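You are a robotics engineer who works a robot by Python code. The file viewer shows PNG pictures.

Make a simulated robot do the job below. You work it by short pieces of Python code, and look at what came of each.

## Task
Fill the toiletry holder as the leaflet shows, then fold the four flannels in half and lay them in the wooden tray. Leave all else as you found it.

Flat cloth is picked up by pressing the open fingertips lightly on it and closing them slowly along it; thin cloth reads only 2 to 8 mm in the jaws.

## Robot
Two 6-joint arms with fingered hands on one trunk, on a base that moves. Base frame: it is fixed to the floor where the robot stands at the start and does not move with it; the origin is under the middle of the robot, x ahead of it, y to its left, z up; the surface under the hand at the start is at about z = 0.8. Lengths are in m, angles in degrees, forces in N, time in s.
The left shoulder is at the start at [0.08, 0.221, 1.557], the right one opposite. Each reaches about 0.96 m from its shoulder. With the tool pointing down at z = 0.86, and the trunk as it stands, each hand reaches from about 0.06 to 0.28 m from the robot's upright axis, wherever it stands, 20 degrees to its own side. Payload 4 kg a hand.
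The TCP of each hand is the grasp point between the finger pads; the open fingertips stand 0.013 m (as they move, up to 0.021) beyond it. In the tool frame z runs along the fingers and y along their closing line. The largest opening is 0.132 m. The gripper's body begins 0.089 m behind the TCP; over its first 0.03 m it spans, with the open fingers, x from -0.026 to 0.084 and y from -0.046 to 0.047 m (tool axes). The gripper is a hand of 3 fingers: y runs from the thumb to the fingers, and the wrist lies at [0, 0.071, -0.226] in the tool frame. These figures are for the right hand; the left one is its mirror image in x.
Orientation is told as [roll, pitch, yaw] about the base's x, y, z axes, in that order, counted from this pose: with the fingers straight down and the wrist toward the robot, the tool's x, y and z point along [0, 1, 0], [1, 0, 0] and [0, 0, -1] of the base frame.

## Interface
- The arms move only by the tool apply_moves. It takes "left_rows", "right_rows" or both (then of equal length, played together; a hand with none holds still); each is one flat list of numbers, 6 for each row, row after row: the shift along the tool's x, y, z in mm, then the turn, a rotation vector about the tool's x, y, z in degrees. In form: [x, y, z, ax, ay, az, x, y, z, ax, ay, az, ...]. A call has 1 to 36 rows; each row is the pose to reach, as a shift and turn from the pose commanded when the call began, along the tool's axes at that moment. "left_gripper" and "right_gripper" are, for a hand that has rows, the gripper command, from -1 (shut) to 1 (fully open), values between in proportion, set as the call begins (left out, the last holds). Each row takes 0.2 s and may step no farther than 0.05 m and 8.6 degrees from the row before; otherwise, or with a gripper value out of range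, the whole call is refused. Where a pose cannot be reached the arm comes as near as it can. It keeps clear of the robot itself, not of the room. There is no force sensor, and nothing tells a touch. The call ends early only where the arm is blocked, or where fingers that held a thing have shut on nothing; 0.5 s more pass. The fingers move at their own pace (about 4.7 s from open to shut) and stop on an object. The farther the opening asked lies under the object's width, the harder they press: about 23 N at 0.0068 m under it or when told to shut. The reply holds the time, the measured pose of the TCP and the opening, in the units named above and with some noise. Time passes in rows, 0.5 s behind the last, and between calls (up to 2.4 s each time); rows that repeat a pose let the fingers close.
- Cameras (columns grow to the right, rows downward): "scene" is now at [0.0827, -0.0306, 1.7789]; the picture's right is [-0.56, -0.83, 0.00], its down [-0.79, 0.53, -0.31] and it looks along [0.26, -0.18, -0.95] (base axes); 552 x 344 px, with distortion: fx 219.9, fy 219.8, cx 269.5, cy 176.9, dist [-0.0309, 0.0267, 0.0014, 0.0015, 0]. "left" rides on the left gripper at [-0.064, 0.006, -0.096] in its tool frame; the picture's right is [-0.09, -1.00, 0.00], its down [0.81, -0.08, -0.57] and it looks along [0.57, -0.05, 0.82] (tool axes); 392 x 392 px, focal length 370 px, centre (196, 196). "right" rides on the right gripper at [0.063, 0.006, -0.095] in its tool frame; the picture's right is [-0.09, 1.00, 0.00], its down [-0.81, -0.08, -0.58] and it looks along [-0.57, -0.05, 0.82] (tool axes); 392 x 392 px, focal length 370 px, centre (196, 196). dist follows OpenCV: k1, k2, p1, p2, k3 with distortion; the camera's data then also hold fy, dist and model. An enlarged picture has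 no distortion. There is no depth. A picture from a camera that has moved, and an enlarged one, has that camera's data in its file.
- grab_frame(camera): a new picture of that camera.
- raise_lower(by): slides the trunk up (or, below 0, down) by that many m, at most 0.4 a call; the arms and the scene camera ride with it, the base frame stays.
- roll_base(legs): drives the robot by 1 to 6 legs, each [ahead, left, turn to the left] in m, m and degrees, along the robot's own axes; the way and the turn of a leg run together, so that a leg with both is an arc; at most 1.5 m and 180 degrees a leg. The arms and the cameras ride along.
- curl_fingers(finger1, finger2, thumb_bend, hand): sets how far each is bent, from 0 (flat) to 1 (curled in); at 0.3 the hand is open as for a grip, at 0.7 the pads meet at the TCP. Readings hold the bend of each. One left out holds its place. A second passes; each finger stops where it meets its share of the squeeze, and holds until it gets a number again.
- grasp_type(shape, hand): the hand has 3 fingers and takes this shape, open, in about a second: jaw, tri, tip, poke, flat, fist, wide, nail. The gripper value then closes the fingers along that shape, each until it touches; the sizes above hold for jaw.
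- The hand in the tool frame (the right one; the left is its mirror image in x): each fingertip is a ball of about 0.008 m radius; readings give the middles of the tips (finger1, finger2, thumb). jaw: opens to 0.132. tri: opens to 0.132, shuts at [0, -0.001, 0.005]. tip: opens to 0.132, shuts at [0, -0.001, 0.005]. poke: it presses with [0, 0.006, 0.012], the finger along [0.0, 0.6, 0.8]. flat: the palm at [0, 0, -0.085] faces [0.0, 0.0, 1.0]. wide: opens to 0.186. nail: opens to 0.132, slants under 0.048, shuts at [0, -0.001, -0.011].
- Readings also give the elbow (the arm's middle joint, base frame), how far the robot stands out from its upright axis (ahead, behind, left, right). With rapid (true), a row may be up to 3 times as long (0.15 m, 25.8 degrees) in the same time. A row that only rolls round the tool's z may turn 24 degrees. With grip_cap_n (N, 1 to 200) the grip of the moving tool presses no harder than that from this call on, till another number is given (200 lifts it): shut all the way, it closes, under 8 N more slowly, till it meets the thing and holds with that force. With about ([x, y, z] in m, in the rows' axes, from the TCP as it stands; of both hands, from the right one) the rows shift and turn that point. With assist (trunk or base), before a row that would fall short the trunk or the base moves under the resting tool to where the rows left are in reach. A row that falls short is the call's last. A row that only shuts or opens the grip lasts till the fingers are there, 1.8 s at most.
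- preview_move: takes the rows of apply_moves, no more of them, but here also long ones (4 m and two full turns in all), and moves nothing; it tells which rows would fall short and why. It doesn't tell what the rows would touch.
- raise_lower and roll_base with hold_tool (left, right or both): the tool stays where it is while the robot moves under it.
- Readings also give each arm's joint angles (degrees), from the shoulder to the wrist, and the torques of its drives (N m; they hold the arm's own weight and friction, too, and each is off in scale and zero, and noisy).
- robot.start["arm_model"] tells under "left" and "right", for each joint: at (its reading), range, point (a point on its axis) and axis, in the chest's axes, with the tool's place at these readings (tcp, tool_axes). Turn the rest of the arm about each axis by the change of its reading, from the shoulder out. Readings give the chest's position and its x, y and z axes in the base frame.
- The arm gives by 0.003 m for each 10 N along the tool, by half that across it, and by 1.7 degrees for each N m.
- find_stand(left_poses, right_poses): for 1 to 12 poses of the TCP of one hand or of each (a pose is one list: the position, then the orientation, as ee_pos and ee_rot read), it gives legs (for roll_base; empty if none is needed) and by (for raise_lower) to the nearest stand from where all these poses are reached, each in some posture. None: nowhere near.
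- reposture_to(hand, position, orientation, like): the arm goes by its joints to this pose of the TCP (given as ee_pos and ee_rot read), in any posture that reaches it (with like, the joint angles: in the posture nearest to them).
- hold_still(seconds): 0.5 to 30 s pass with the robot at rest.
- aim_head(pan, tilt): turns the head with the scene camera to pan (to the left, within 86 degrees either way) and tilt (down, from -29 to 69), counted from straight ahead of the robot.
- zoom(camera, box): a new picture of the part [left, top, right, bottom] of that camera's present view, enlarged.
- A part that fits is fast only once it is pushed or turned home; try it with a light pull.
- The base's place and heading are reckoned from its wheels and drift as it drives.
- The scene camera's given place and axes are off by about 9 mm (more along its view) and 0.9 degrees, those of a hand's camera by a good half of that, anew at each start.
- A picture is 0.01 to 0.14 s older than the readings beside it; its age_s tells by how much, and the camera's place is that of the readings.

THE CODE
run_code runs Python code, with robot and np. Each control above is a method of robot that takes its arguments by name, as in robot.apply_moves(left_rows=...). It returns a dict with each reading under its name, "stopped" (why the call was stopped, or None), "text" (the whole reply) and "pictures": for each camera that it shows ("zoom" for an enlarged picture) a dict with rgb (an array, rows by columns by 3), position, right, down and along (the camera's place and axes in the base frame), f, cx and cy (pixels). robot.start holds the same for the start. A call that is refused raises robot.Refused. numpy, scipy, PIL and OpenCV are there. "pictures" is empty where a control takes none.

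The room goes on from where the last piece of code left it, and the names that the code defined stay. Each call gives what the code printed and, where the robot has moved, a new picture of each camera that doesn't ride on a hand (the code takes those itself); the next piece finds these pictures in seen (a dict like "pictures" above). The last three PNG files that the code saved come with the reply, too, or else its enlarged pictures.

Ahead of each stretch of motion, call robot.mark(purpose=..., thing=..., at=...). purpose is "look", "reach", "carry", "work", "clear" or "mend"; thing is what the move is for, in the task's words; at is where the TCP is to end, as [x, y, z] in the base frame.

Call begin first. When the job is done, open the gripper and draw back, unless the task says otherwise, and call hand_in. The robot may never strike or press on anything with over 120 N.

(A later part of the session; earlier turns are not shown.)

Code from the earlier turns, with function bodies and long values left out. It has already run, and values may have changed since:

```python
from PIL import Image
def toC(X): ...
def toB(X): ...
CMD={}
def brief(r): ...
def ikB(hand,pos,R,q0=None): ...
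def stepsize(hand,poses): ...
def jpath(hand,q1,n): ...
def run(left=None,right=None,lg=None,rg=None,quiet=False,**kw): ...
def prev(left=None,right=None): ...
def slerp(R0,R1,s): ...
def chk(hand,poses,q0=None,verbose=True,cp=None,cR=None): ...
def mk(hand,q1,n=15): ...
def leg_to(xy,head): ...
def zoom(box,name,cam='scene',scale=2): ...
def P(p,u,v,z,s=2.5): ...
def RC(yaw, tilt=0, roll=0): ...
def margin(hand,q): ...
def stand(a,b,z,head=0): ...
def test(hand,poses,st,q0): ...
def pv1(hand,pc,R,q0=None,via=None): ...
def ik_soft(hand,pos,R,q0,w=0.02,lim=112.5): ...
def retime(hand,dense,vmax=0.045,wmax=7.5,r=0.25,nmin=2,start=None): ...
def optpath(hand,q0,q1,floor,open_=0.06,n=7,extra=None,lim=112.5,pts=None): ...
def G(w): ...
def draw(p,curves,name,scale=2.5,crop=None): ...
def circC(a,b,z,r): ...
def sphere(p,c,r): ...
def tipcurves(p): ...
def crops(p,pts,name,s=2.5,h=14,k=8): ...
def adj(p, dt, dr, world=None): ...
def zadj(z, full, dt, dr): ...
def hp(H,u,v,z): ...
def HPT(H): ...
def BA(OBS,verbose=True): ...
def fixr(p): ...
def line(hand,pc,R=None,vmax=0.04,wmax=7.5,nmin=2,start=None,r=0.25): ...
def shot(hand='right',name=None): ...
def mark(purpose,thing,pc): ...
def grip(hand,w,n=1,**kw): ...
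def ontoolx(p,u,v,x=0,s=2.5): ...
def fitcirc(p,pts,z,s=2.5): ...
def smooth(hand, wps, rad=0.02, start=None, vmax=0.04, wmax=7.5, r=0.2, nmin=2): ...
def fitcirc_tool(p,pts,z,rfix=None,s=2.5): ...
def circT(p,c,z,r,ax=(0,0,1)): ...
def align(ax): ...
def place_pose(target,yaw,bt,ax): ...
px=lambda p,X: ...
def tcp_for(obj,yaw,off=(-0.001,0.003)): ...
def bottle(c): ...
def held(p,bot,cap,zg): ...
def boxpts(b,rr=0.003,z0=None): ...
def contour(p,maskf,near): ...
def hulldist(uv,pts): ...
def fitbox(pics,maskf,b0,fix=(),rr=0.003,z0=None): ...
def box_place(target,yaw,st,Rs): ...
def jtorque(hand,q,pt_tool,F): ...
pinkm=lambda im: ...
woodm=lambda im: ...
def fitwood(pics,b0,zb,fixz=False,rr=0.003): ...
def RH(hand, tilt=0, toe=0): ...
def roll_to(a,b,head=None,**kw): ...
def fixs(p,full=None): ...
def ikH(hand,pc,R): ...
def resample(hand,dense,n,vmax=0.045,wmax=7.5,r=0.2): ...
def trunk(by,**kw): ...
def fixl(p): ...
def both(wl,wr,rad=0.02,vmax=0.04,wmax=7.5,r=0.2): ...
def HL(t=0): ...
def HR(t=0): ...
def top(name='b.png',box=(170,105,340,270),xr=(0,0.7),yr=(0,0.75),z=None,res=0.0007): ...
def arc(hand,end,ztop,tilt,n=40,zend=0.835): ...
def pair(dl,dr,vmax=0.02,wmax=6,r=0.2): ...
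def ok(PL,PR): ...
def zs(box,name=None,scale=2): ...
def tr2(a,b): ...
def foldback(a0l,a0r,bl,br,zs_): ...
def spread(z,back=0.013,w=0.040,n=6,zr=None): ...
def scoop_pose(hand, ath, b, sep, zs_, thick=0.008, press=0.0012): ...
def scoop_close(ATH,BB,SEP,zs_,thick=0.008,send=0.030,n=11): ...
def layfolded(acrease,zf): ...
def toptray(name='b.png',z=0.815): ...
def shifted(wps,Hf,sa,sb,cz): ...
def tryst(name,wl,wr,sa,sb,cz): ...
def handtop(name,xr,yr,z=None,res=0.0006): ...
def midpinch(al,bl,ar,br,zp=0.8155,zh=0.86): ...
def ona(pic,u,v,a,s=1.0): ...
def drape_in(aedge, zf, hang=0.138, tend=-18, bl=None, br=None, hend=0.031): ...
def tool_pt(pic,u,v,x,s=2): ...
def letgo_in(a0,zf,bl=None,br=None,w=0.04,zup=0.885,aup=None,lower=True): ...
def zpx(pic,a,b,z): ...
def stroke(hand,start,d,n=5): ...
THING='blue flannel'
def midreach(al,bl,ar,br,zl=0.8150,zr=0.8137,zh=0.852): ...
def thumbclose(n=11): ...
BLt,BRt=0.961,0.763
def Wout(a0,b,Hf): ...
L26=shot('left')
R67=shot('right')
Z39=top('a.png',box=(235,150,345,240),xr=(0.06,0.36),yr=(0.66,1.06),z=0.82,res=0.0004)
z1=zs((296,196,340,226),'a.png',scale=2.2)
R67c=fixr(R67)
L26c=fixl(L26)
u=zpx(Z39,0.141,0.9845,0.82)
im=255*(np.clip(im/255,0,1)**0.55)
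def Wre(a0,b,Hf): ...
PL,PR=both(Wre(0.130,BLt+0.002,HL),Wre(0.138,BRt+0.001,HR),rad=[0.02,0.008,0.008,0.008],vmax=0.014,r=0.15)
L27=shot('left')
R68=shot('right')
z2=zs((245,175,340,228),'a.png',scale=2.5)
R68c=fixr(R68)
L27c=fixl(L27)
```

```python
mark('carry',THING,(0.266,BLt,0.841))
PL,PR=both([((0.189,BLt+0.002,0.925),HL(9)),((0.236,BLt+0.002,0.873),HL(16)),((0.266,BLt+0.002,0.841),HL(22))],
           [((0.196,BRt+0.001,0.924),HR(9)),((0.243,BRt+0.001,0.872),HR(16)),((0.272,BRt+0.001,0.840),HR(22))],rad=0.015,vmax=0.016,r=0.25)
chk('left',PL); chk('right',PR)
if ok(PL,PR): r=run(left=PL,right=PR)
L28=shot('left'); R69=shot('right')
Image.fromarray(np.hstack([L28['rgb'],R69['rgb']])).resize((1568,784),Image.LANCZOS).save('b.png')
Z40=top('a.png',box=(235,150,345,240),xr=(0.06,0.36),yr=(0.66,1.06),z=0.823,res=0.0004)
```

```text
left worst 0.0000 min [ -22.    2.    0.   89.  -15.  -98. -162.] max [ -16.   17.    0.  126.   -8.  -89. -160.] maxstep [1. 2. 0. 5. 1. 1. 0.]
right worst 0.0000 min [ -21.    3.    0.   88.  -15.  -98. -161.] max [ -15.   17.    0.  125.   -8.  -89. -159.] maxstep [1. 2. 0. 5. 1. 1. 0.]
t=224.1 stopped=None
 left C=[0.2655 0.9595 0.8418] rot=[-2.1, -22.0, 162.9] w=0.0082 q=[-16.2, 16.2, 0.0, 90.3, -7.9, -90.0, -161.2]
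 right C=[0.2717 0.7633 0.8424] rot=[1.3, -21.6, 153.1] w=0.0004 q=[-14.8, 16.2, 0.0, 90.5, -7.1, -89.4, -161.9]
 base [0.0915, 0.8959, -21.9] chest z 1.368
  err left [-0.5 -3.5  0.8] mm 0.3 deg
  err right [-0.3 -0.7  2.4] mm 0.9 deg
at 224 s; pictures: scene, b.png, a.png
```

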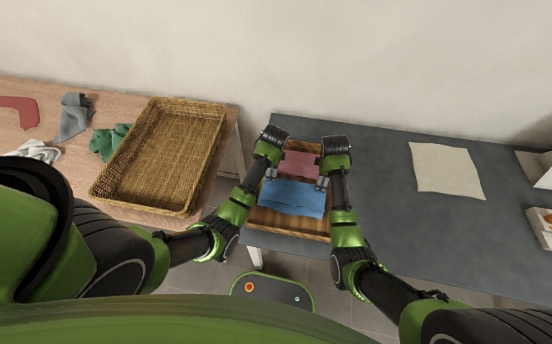

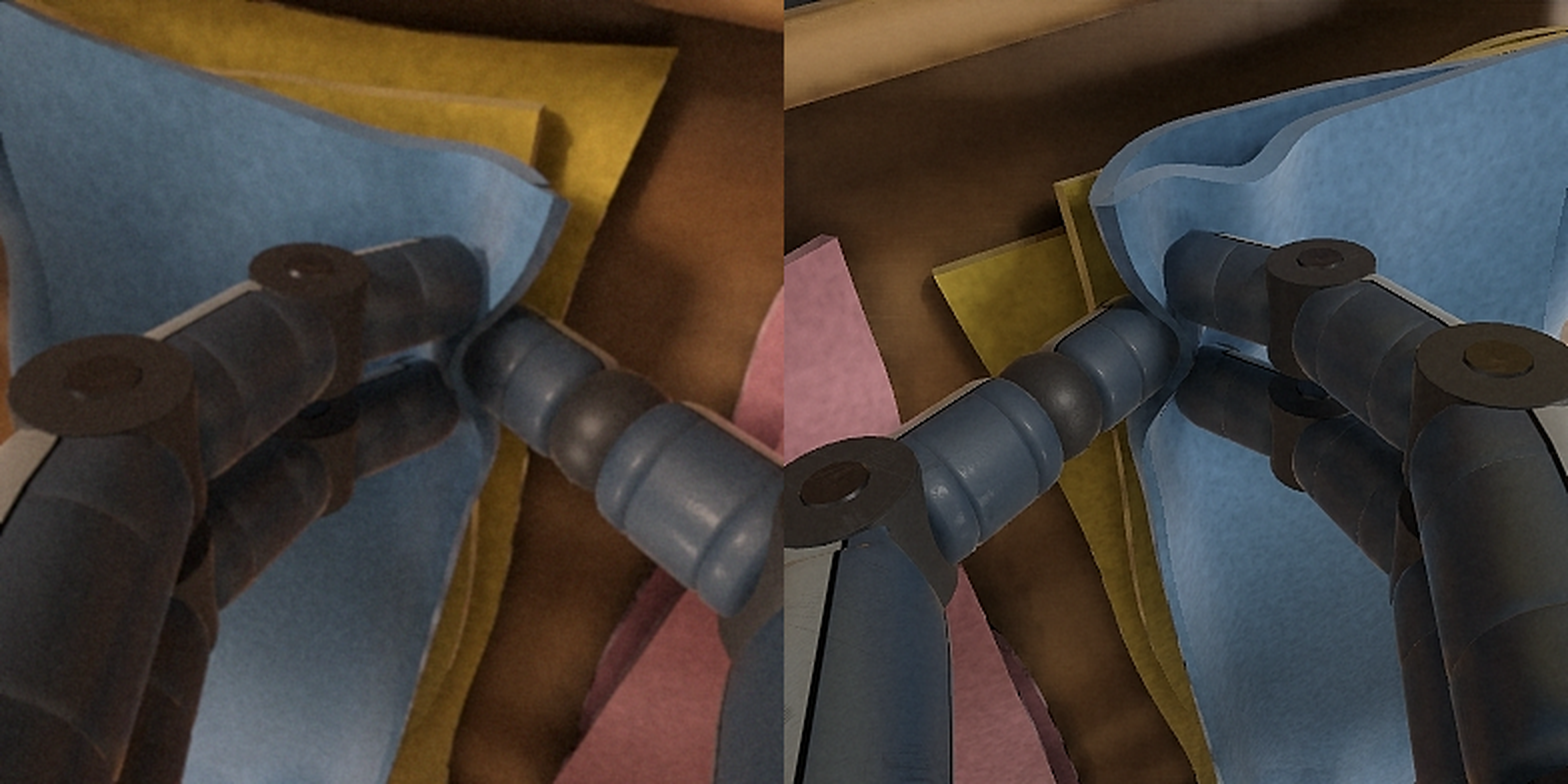

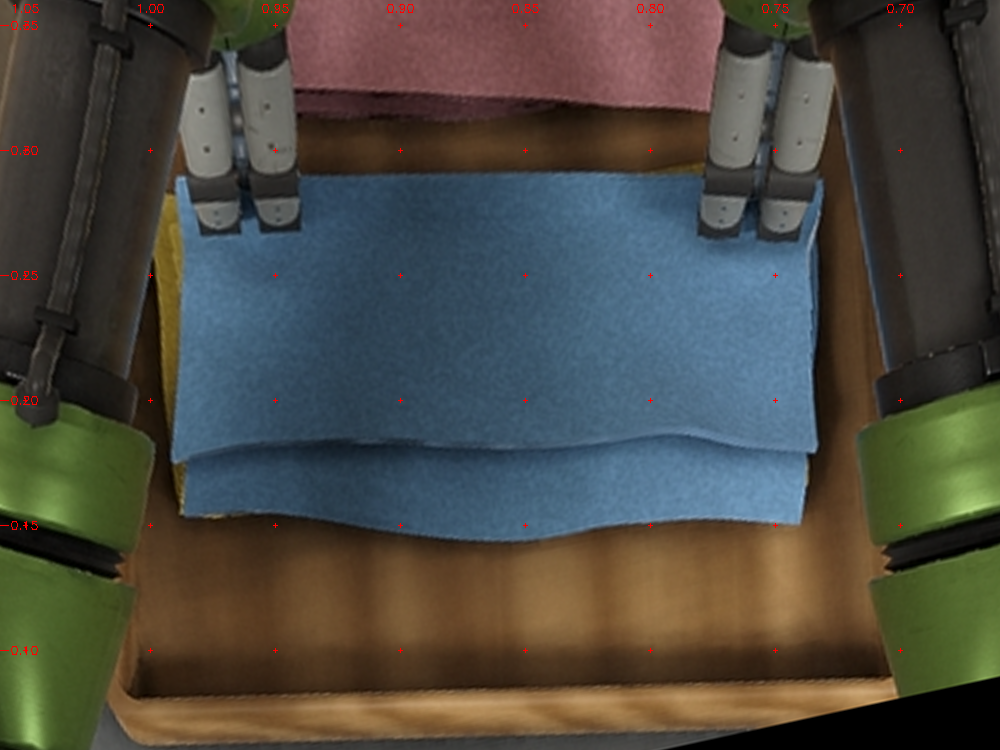

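```python
mark('mend',THING,(0.205,BLt,0.946))
PL,PR=both([((0.245,BLt+0.003,0.885),HL(14)),((0.205,BLt+0.003,0.946),HL(6))],
           [((0.251,BRt+0.001,0.884),HR(14)),((0.212,BRt+0.001,0.945),HR(6))],rad=0.02,vmax=0.02,r=0.25)
if ok(PL,PR): r=run(left=PL,right=PR)
def look3(box=(245,175,340,228)):
    Lp=shot('left'); Rp_=shot('right')
    Image.fromarray(np.hstack([Lp['rgb'],Rp_['rgb']])).resize((1568,784),Image.LANCZOS).save('b.png')
    return fixl(Lp),fixr(Rp_),zs(box,'a.png',scale=2.5)
Lc,Rc,z2=look3()
```

```text
t=226.5 stopped=None
 left C=[0.2048 0.9599 0.9466] rot=[-0.6, -6.1, 162.9] w=0.0082 q=[-21.6, 4.6, 0.0, 123.7, -15.0, -97.1, -159.9]
 right C=[0.2115 0.7621 0.9467] rot=[0.2, -5.8, 153.1] w=0.0004 q=[-19.9, 4.7, 0.0, 123.6, -13.9, -96.3, -160.7]
 base [0.0915, 0.8959, -21.9] chest z 1.368
  err left [-0.2 -4.1  0.6] mm 0.2 deg
  err right [-0.5 -1.9  1.7] mm 0.5 deg
at 227 s; pictures: scene, b.png, a.png
```

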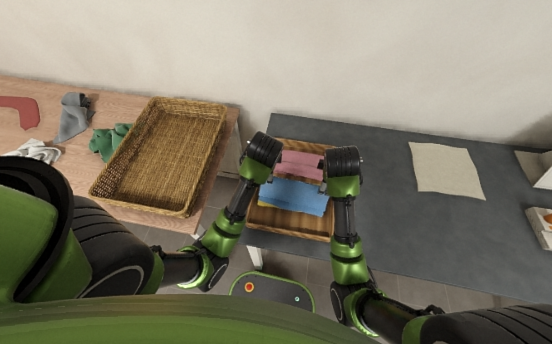

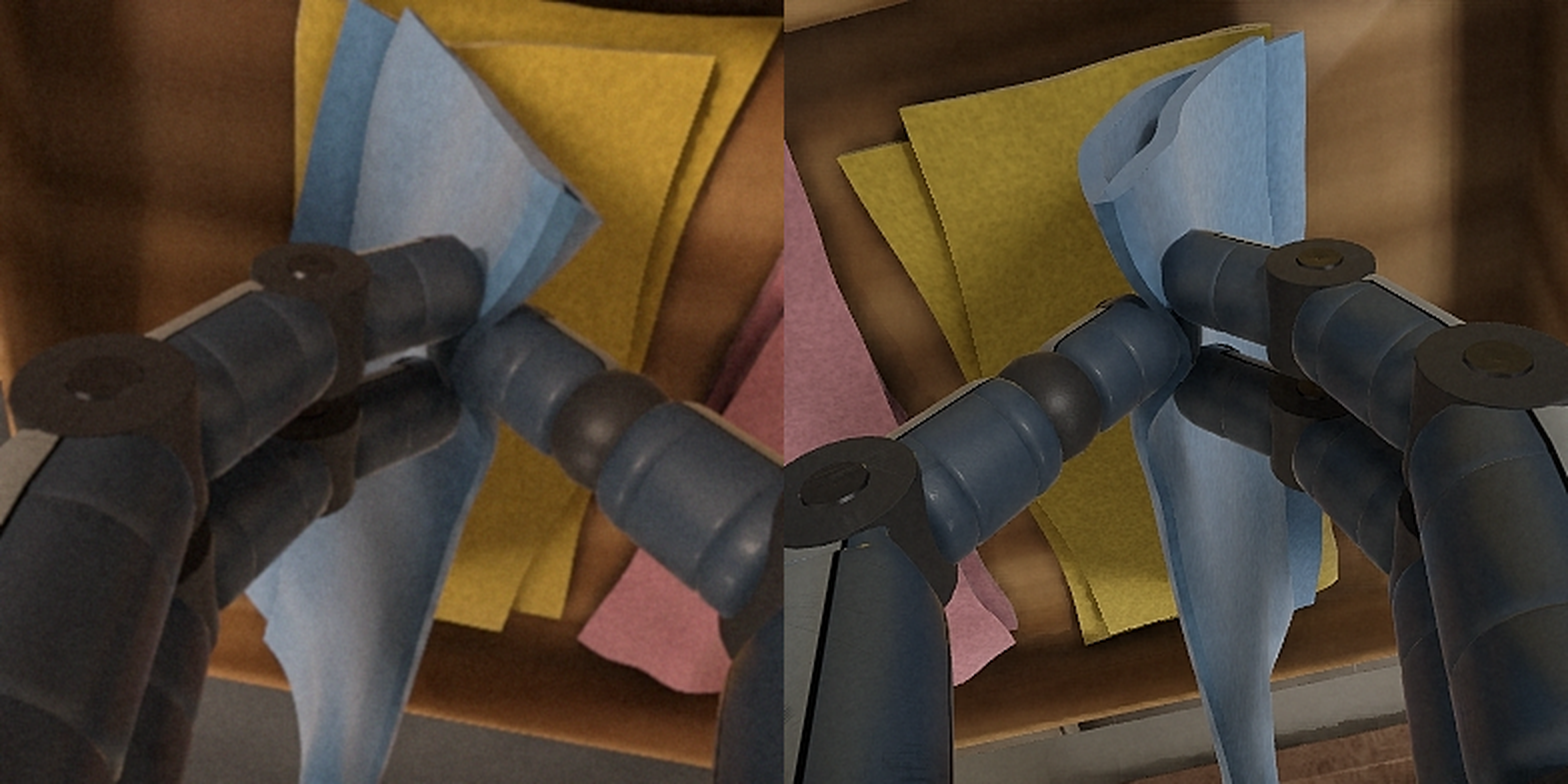

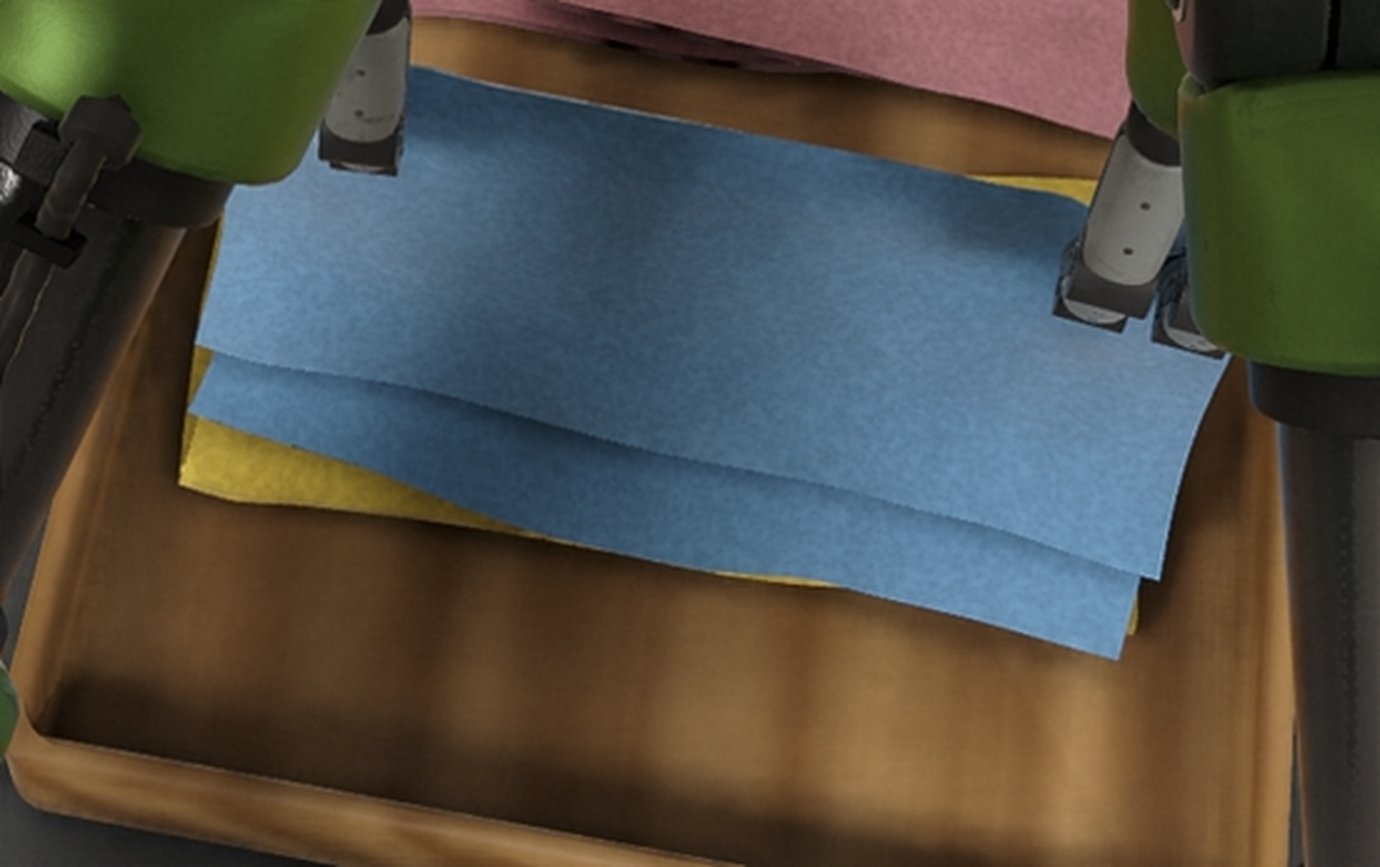

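```python
print('top left',tr2((z2,196,343,2.5),(Lc,408,8,2)))
print('bot left',tr2((z2,189,411,2.5),(Lc,350,0,2)))
print('top right',tr2((z2,1160,579,2.5),(Rc,478,37,2)))
print('bot right',tr2((z2,1119,659,2.5),(Rc,520,32,2)))
print([P(z2,u,v,0.823,2.5) for u,v in ((400,478),(600,550),(750,577),(820,582),(1000,632))])
```

```text
top left (array([0.1915, 0.9936, 0.8312]), np.float64(0.0016))
bot left (array([0.1749, 0.9917, 0.8238]), np.float64(0.0014))
top right (array([0.1756, 0.735 , 0.8431]), np.float64(0.0006))
bot right (array([0.1599, 0.7397, 0.8231]), np.float64(0.0006))
[array([0.1691, 0.9311, 0.823 ]), array([0.1605, 0.8755, 0.823 ]), array([0.1615, 0.8358, 0.823 ]), array([0.164 , 0.8177, 0.823 ]), array([0.1604, 0.7701, 0.823 ])]
at 227 s; pictures: none, as the robot has not moved
```

```python
mark('mend',THING,(0.176,BLt,0.94))
PL,PR=both([((0.175,BLt+0.003,0.947),HL(6)),((0.174,BLt+0.003,0.938),HL(6))],
           [((0.166,BRt+0.001,0.943),HR(6)),((0.165,BRt+0.001,0.933),HR(6))],rad=0.004,vmax=0.010,r=0.25)
if ok(PL,PR): r=run(left=PL,right=PR)
Lc,Rc,z2=look3()
```

```text
t=228.5 stopped=None
 left C=[0.1737 0.9599 0.9394] rot=[-0.5, -5.9, 162.8] w=0.0082 q=[-23.4, -0.1, 0.0, 127.9, -15.8, -96.7, -158.4]
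 right C=[0.1639 0.7622 0.935 ] rot=[0.0, -5.8, 153.1] w=0.0004 q=[-22.8, -2.7, 0.0, 129.8, -15.3, -95.8, -158.1]
 base [0.0915, 0.8959, -21.9] chest z 1.368
  err left [-0.3 -4.1  1.4] mm 0.1 deg
  err right [-1.1 -1.8  2. ] mm 0.7 deg
at 229 s; pictures: scene, b.png, a.png
```

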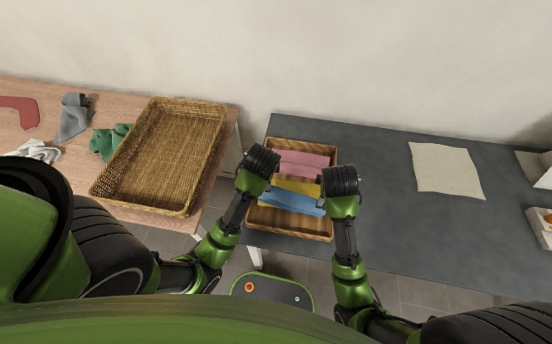

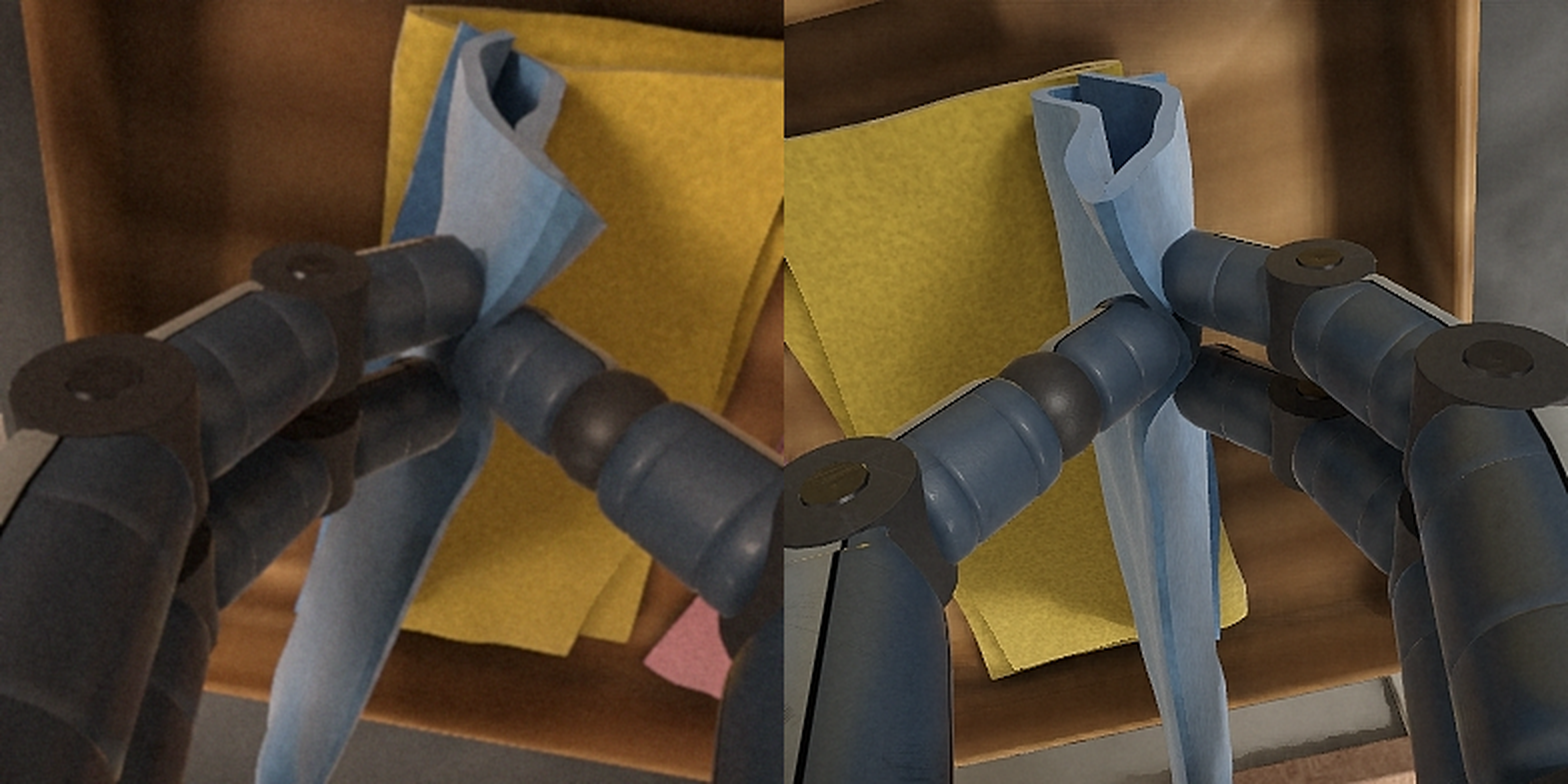

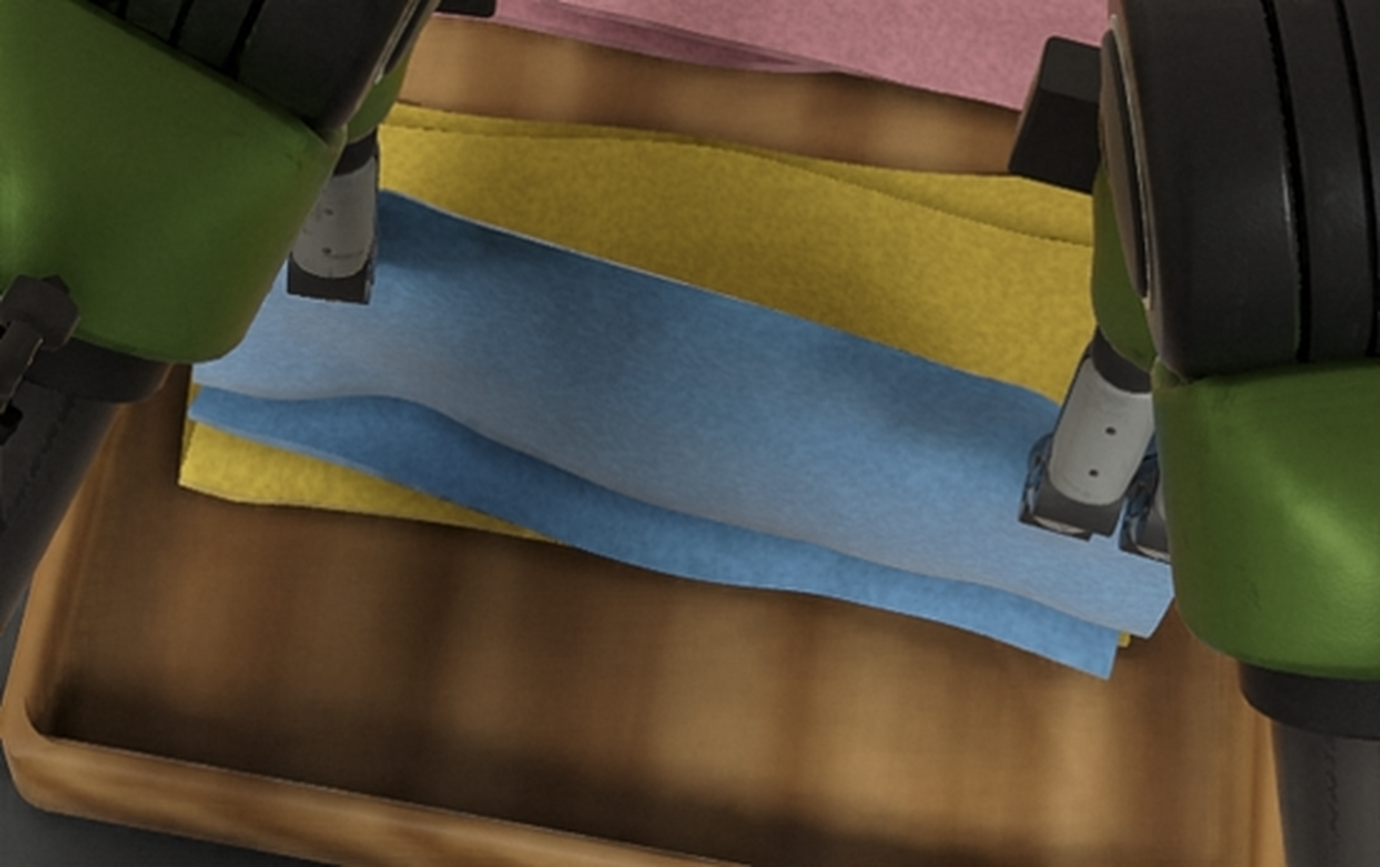

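```python
PL,PR=both([((0.176,BLt+0.003,0.954),HL(6))],[((0.166,BRt+0.001,0.953),HR(6))],vmax=0.008,r=0.25)
r=run(left=PL,right=PR)
Lc,Rc,z2=look3()
```

```text
t=229.9 stopped=None
 left C=[0.1749 0.96   0.9545] rot=[-0.5, -5.9, 162.8] w=0.0082 q=[-23.4, 1.4, 0.0, 129.1, -15.9, -99.4, -159.2]
 right C=[0.1653 0.7621 0.9546] rot=[0.0, -5.8, 153.2] w=0.0004 q=[-22.7, -0.7, 0.0, 131.4, -15.4, -99.3, -159.2]
 base [0.0915, 0.8959, -21.9] chest z 1.368
  err left [-1.1 -4.   0.5] mm 0.1 deg
  err right [-0.7 -1.9  1.6] mm 0.7 deg
at 231 s; pictures: scene, b.png, a.png
```

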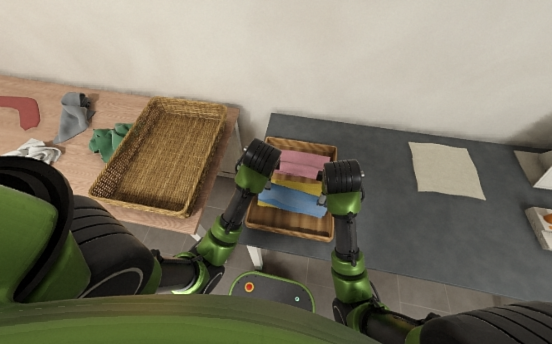

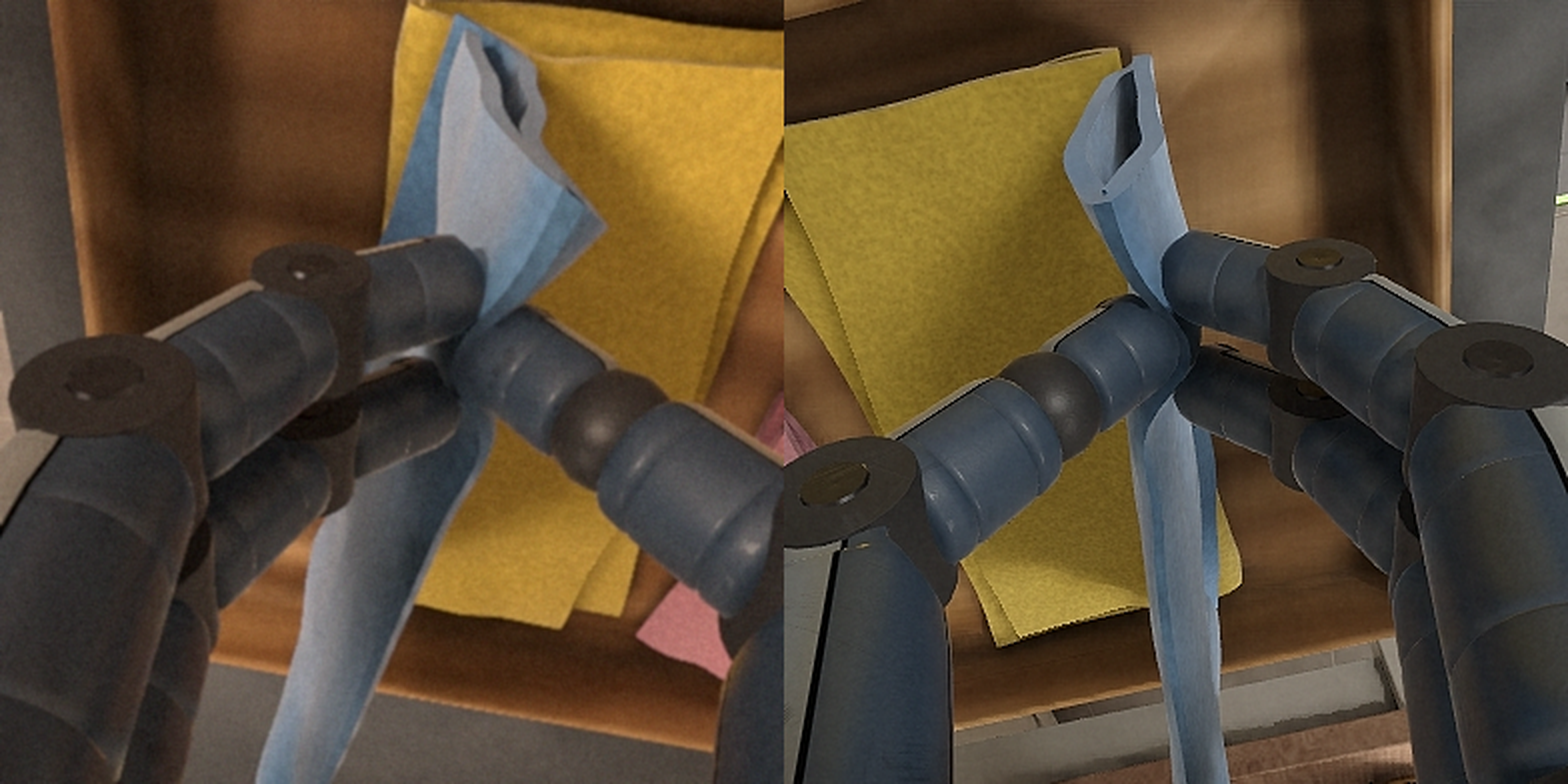

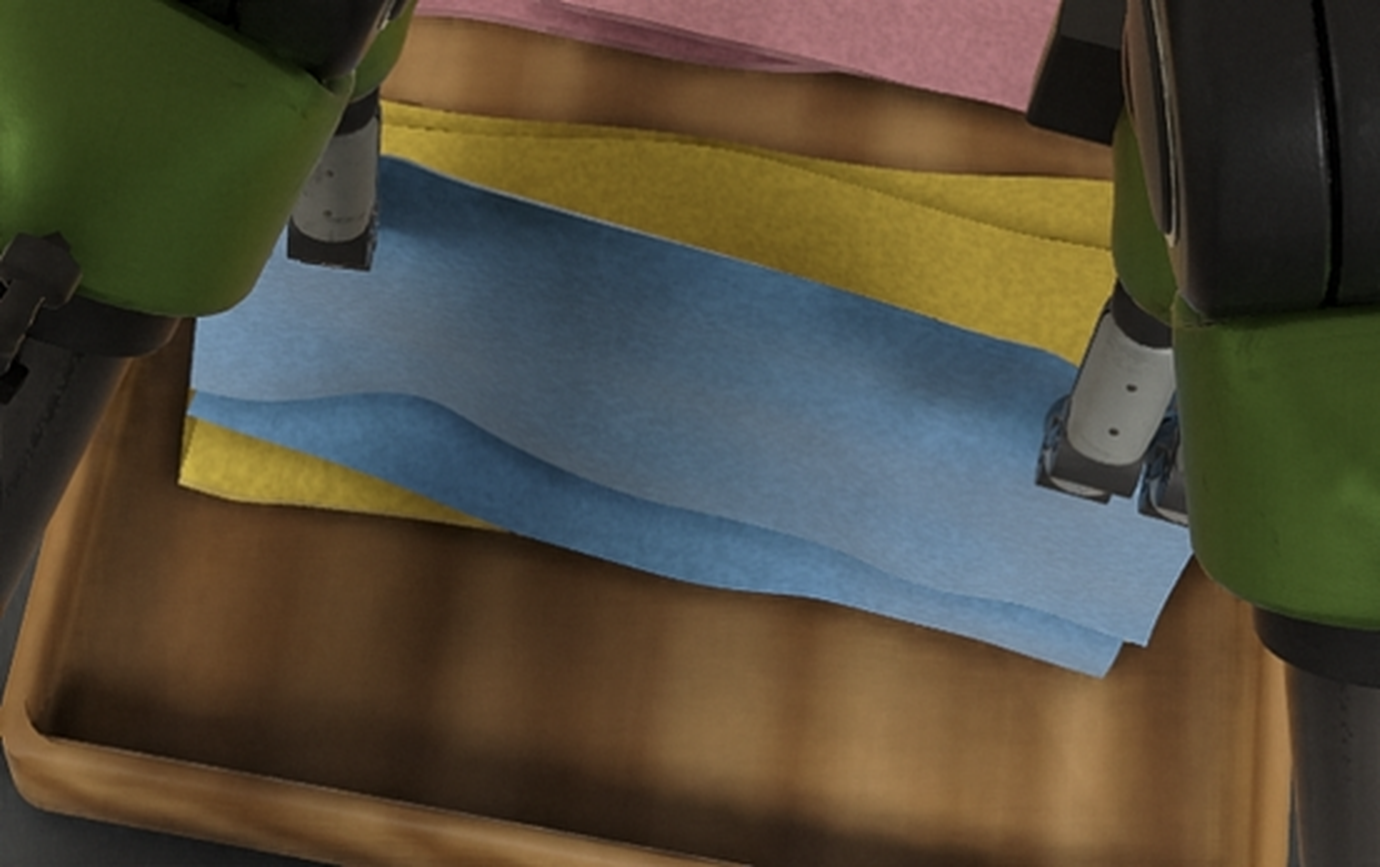

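```python
mark('mend',THING,(0.224,BLt,0.90))
PL,PR=both([((0.179,BLt+0.003,0.944),HL(6)),((0.190,BLt+0.003,0.934),HL(7)),((0.222,BLt+0.003,0.900),HL(10))],
           [((0.171,BRt+0.001,0.943),HR(6)),((0.180,BRt+0.001,0.932),HR(7)),((0.213,BRt+0.001,0.899),HR(10))],rad=0.005,vmax=0.011,r=0.2)
r=run(left=PL,right=PR)
Lc,Rc,z2=look3()
Z41=top('c.png',box=(235,150,345,240),xr=(0.06,0.36),yr=(0.66,1.06),z=0.825,res=0.0004)
```

```text
t=233.2 stopped=None
 left C=[0.2218 0.9596 0.9011] rot=[-0.7, -9.8, 162.7] w=0.0082 q=[-19.8, 5.6, 0.0, 114.4, -12.5, -92.1, -159.6]
 right C=[0.2123 0.7626 0.9015] rot=[0.4, -9.5, 153.3] w=0.0004 q=[-19.1, 3.6, 0.0, 116.9, -12.2, -92.1, -159.8]
 base [0.0915, 0.8959, -21.9] chest z 1.368
  err left [-0.2 -4.4  1.1] mm 0.2 deg
  err right [-0.7 -1.4  2.5] mm 0.9 deg
at 233 s; pictures: scene, b.png, a.png, c.png
```

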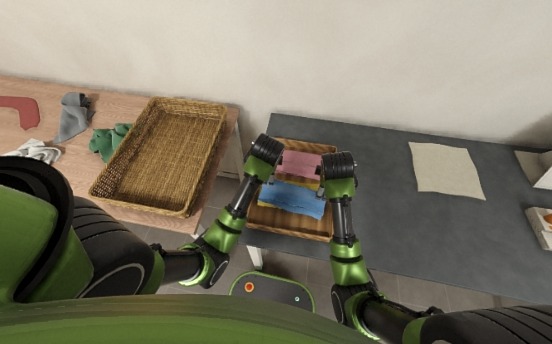

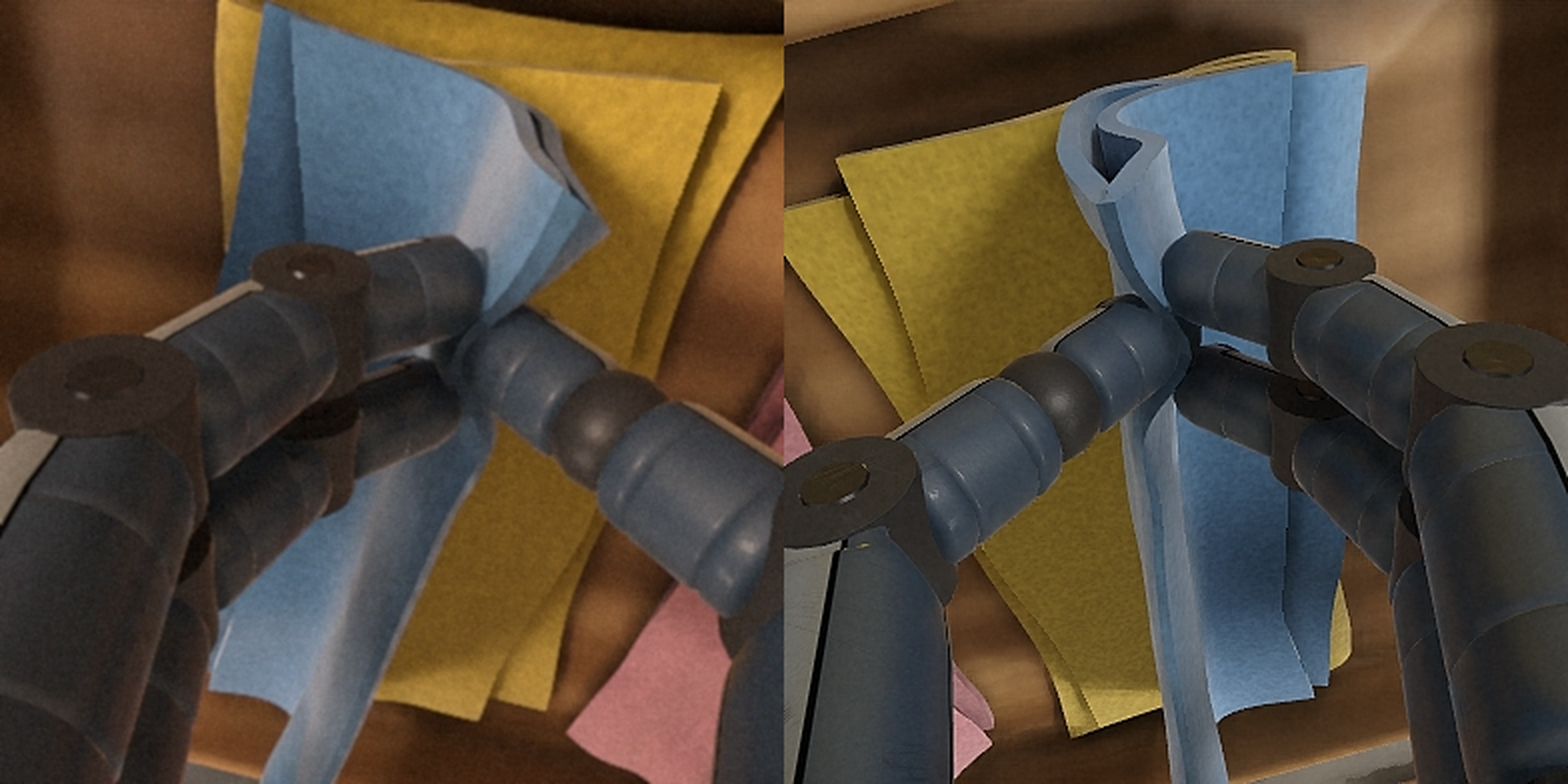

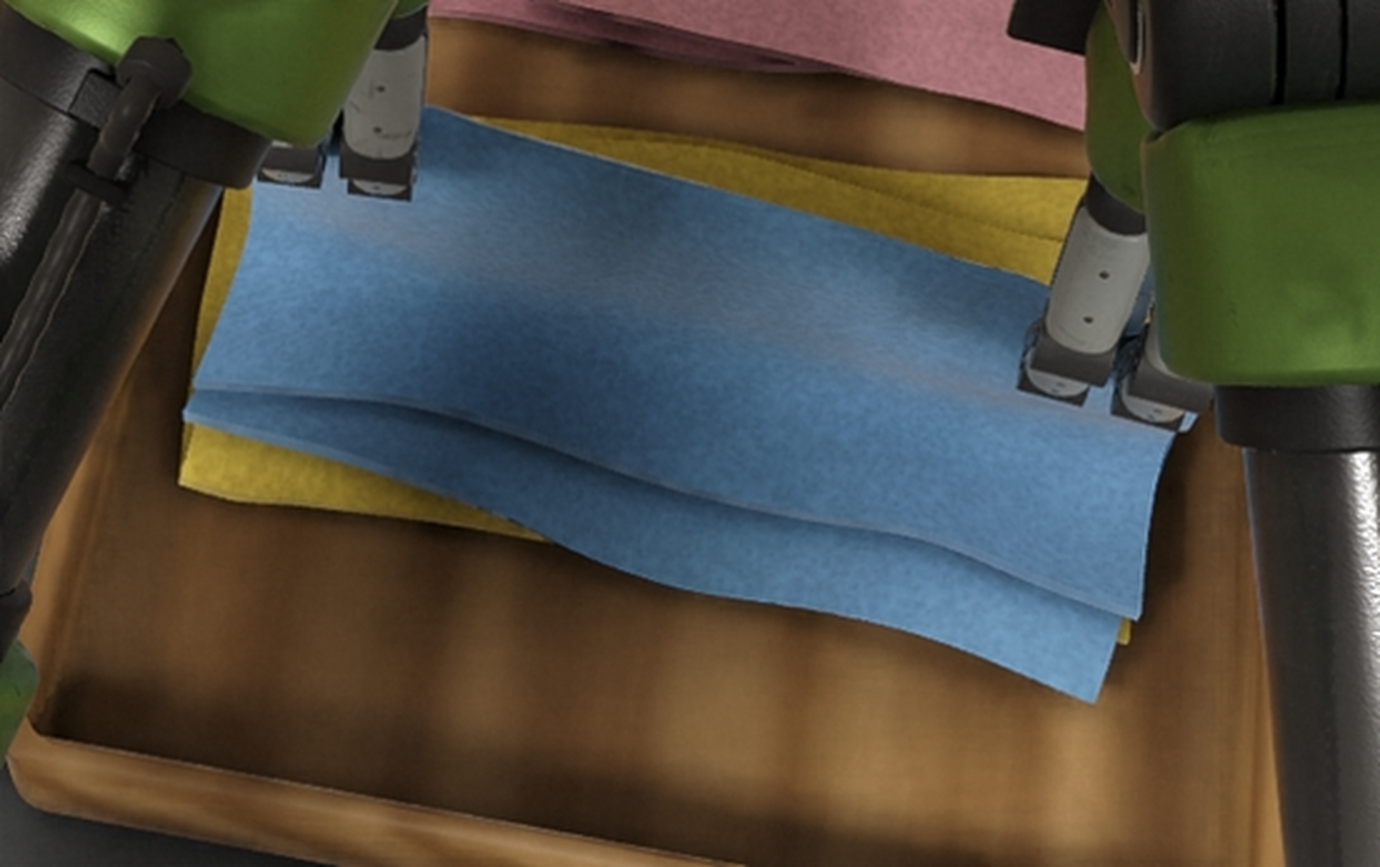

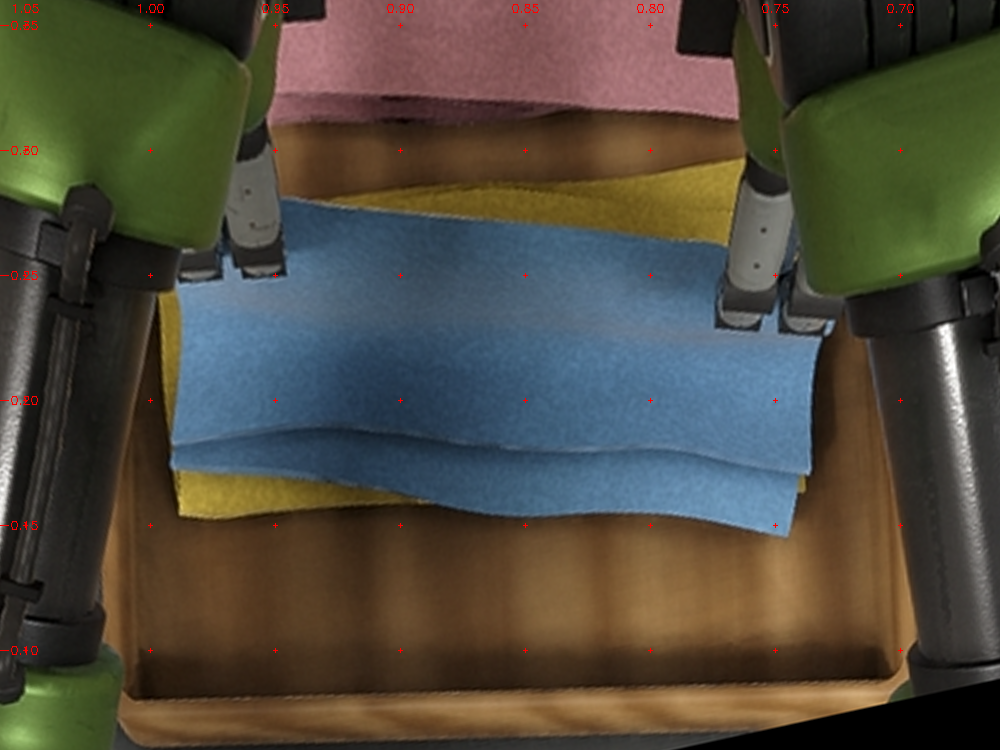

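```python
mark('carry',THING,(0.271,BLt,0.842))
PL,PR=both([((0.250,BLt+0.003,0.870),HL(16)),((0.271,BLt+0.003,0.842),HL(22))],
           [((0.241,BRt+0.001,0.869),HR(16)),((0.262,BRt+0.001,0.841),HR(22))],rad=0.012,vmax=0.014,r=0.2)
r=run(left=PL,right=PR,quiet=True)
def letgo(sg,w=0.048,end=None,zup=0.895):
    # sg=+1: the fold lies away from the robot; open while moving on that way, then rise
    seq=[(0.000,0.000,22),(0.001,0.001,22),(0.003,0.003,22),(0.005,0.005,21),(0.007,0.008,20),(0.008,0.012,19),(0.009,0.018,17)]
    P_={}; C_={h:toC(CMD[h][0]) for h in CMD}; W_={}
    for h,Hf in (('left',HL),('right',HR)):
        c=C_[h]; P_[h]=[(toB((c[0]+sg*da,c[1],c[2]+dz_)),Hf(sg*t_)) for da,dz_,t_ in seq]
        e=end[h] if end else (c[0],c[1],zup)
        W_[h]=[((c[0]+sg*0.010,c[1],zup-0.012),Hf(sg*10)),(e,Hf(1))]
    n=max(len(smooth(h,W_[h],rad=0.012,start=P_[h][-1],vmax=0.022,r=0.15)) for h in P_)
    for h in P_: P_[h]+=smooth(h,W_[h],rad=0.012,start=P_[h][-1],vmax=0.022,r=0.15,nmin=n)
    if not ok(P_['left'],P_['right']): return None
    return run(left=P_['left'],right=P_['right'],lg=G(w),rg=G(w))
mark('clear',THING,(0.38,0.964,0.90))
if not r['stopped']: r=letgo(+1,end={'left':(0.38,0.964,0.90),'right':(0.38,0.765,0.90)},zup=0.90)
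Z42=top('a.png',box=(215,105,365,255),xr=(0.03,0.55),yr=(0.63,1.08),z=0.823,res=0.0005)
L29=shot('left'); R70=shot('right')
Image.fromarray(np.hstack([L29['rgb'],R70['rgb']])).resize((1568,784),Image.LANCZOS).save('b.png')
```

```text
t=239.3 stopped=None
 left C=[0.3796 0.9605 0.9009] rot=[-0.3, -1.3, 162.6] w=0.0488 q=[-15.2, 22.1, 0.0, 90.3, -12.9, -75.6, -161.4]
 right C=[0.3793 0.7642 0.9021] rot=[-0.3, -0.8, 153.3] w=0.0483 q=[-14.2, 21.3, 0.0, 91.7, -12.1, -75.5, -161.7]
 base [0.0915, 0.8959, -21.9] chest z 1.368
  err left [-0.4 -3.5  0.9] mm 0.4 deg
  err right [-0.7 -0.8  2.1] mm 0.7 deg
at 239 s; pictures: scene, a.png, b.png
```

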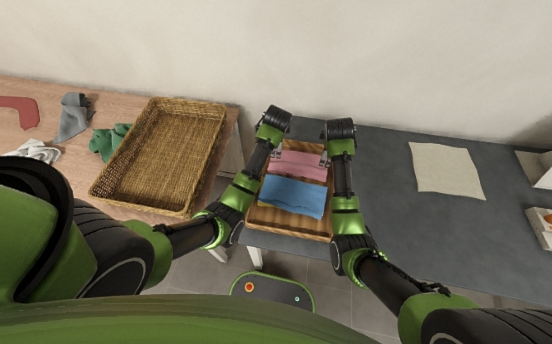

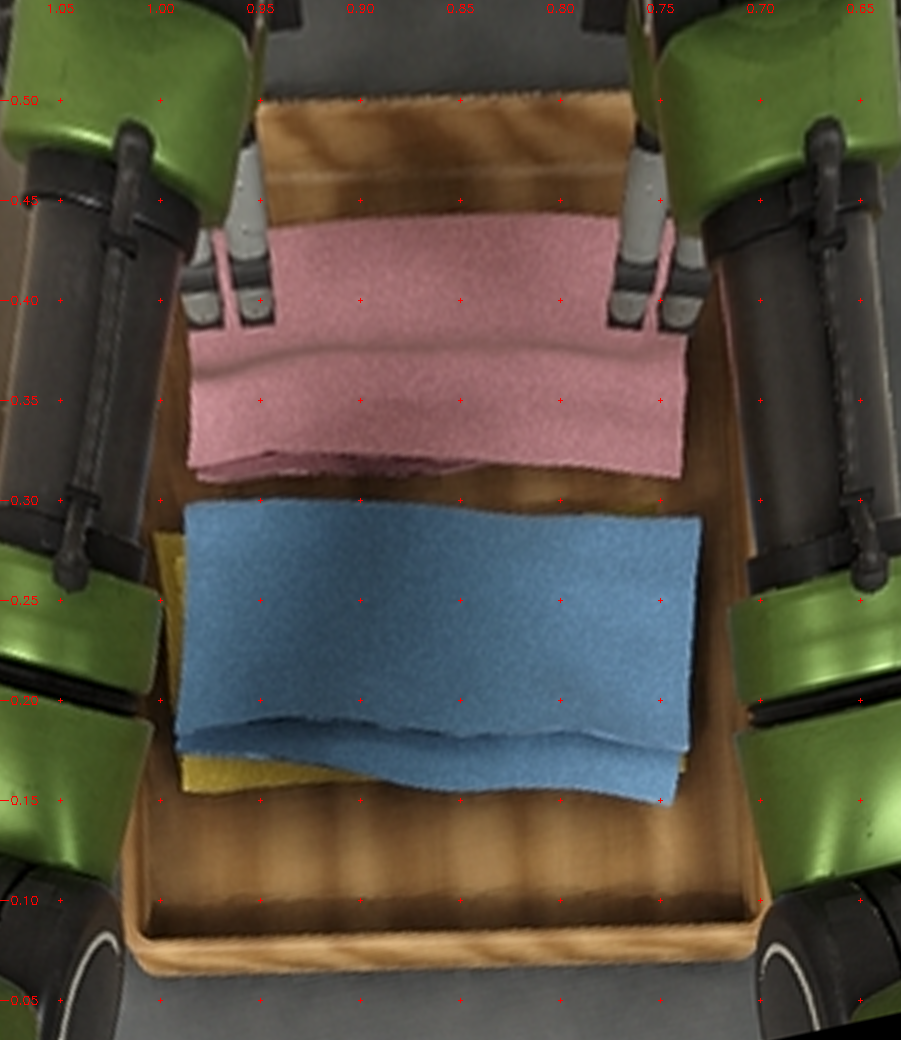

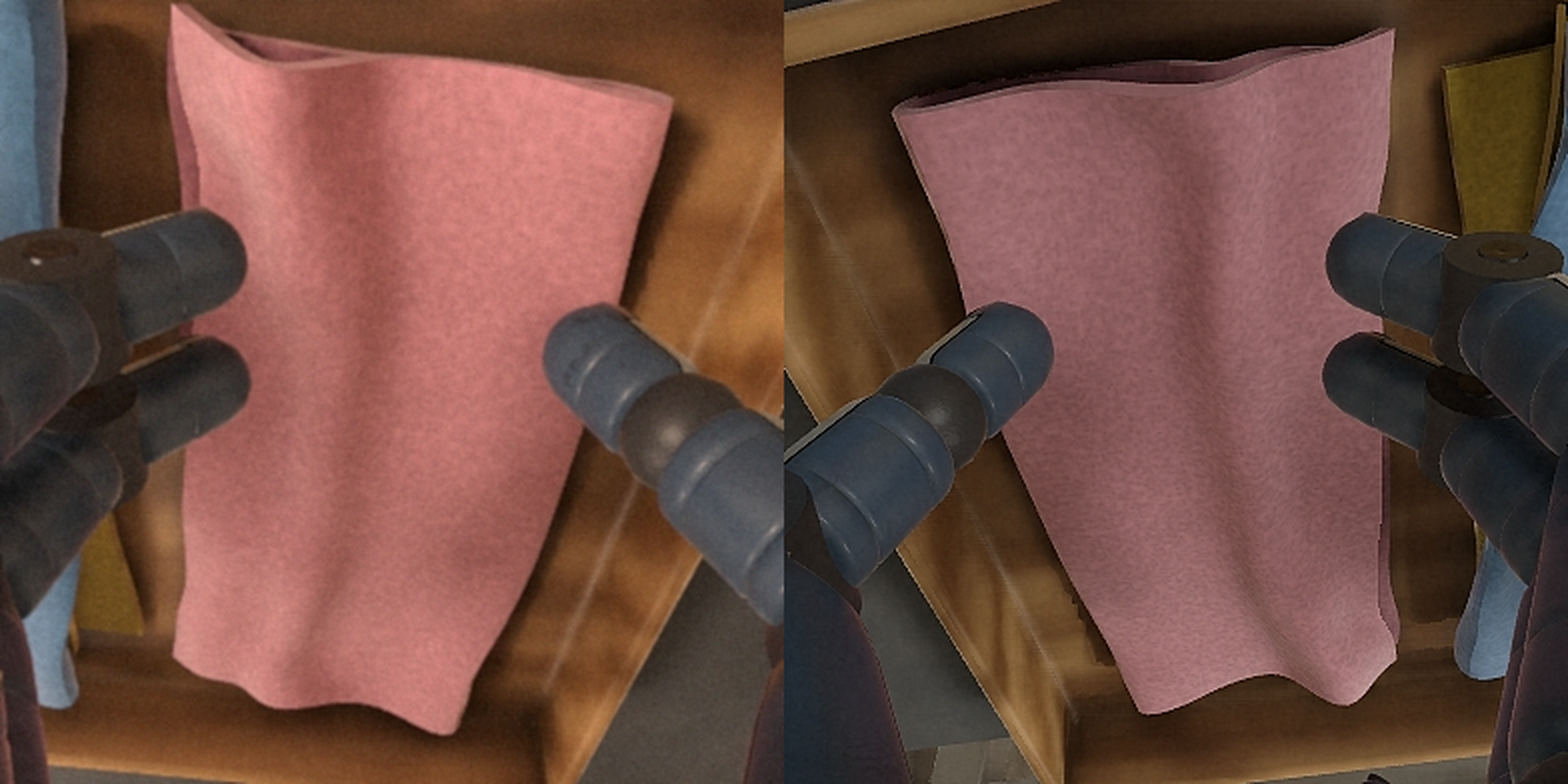

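```python
THING='beige flannel'
mark('reach',THING,(0.50,0.325,0.815))
r=roll_to(-0.255,0.222); print(brief(r))
Z43=top('a.png',box=(225,105,345,225),xr=(0.28,0.70),yr=(0.01,0.44),res=0.0005)
handtop('b.png',(0.30,0.64),(0.05,0.41));
```

```text
base C [-0.2584  0.2226] -22.2 None
t=243.1 stopped=None
 left C=[0.3819 0.3197 0.9007] rot=[-0.3, -1.2, 162.6] w=0.0488 q=[-15.2, 22.1, 0.0, 90.3, -12.9, -75.5, -161.3]
 right C=[0.3819 0.1232 0.9024] rot=[-0.3, -0.8, 153.2] w=0.0483 q=[-14.2, 21.3, 0.0, 91.7, -12.1, -75.4, -161.8]
 base [-0.1546, 0.304, -22.2] chest z 1.368
at 243 s; pictures: scene, a.png, b.png
```

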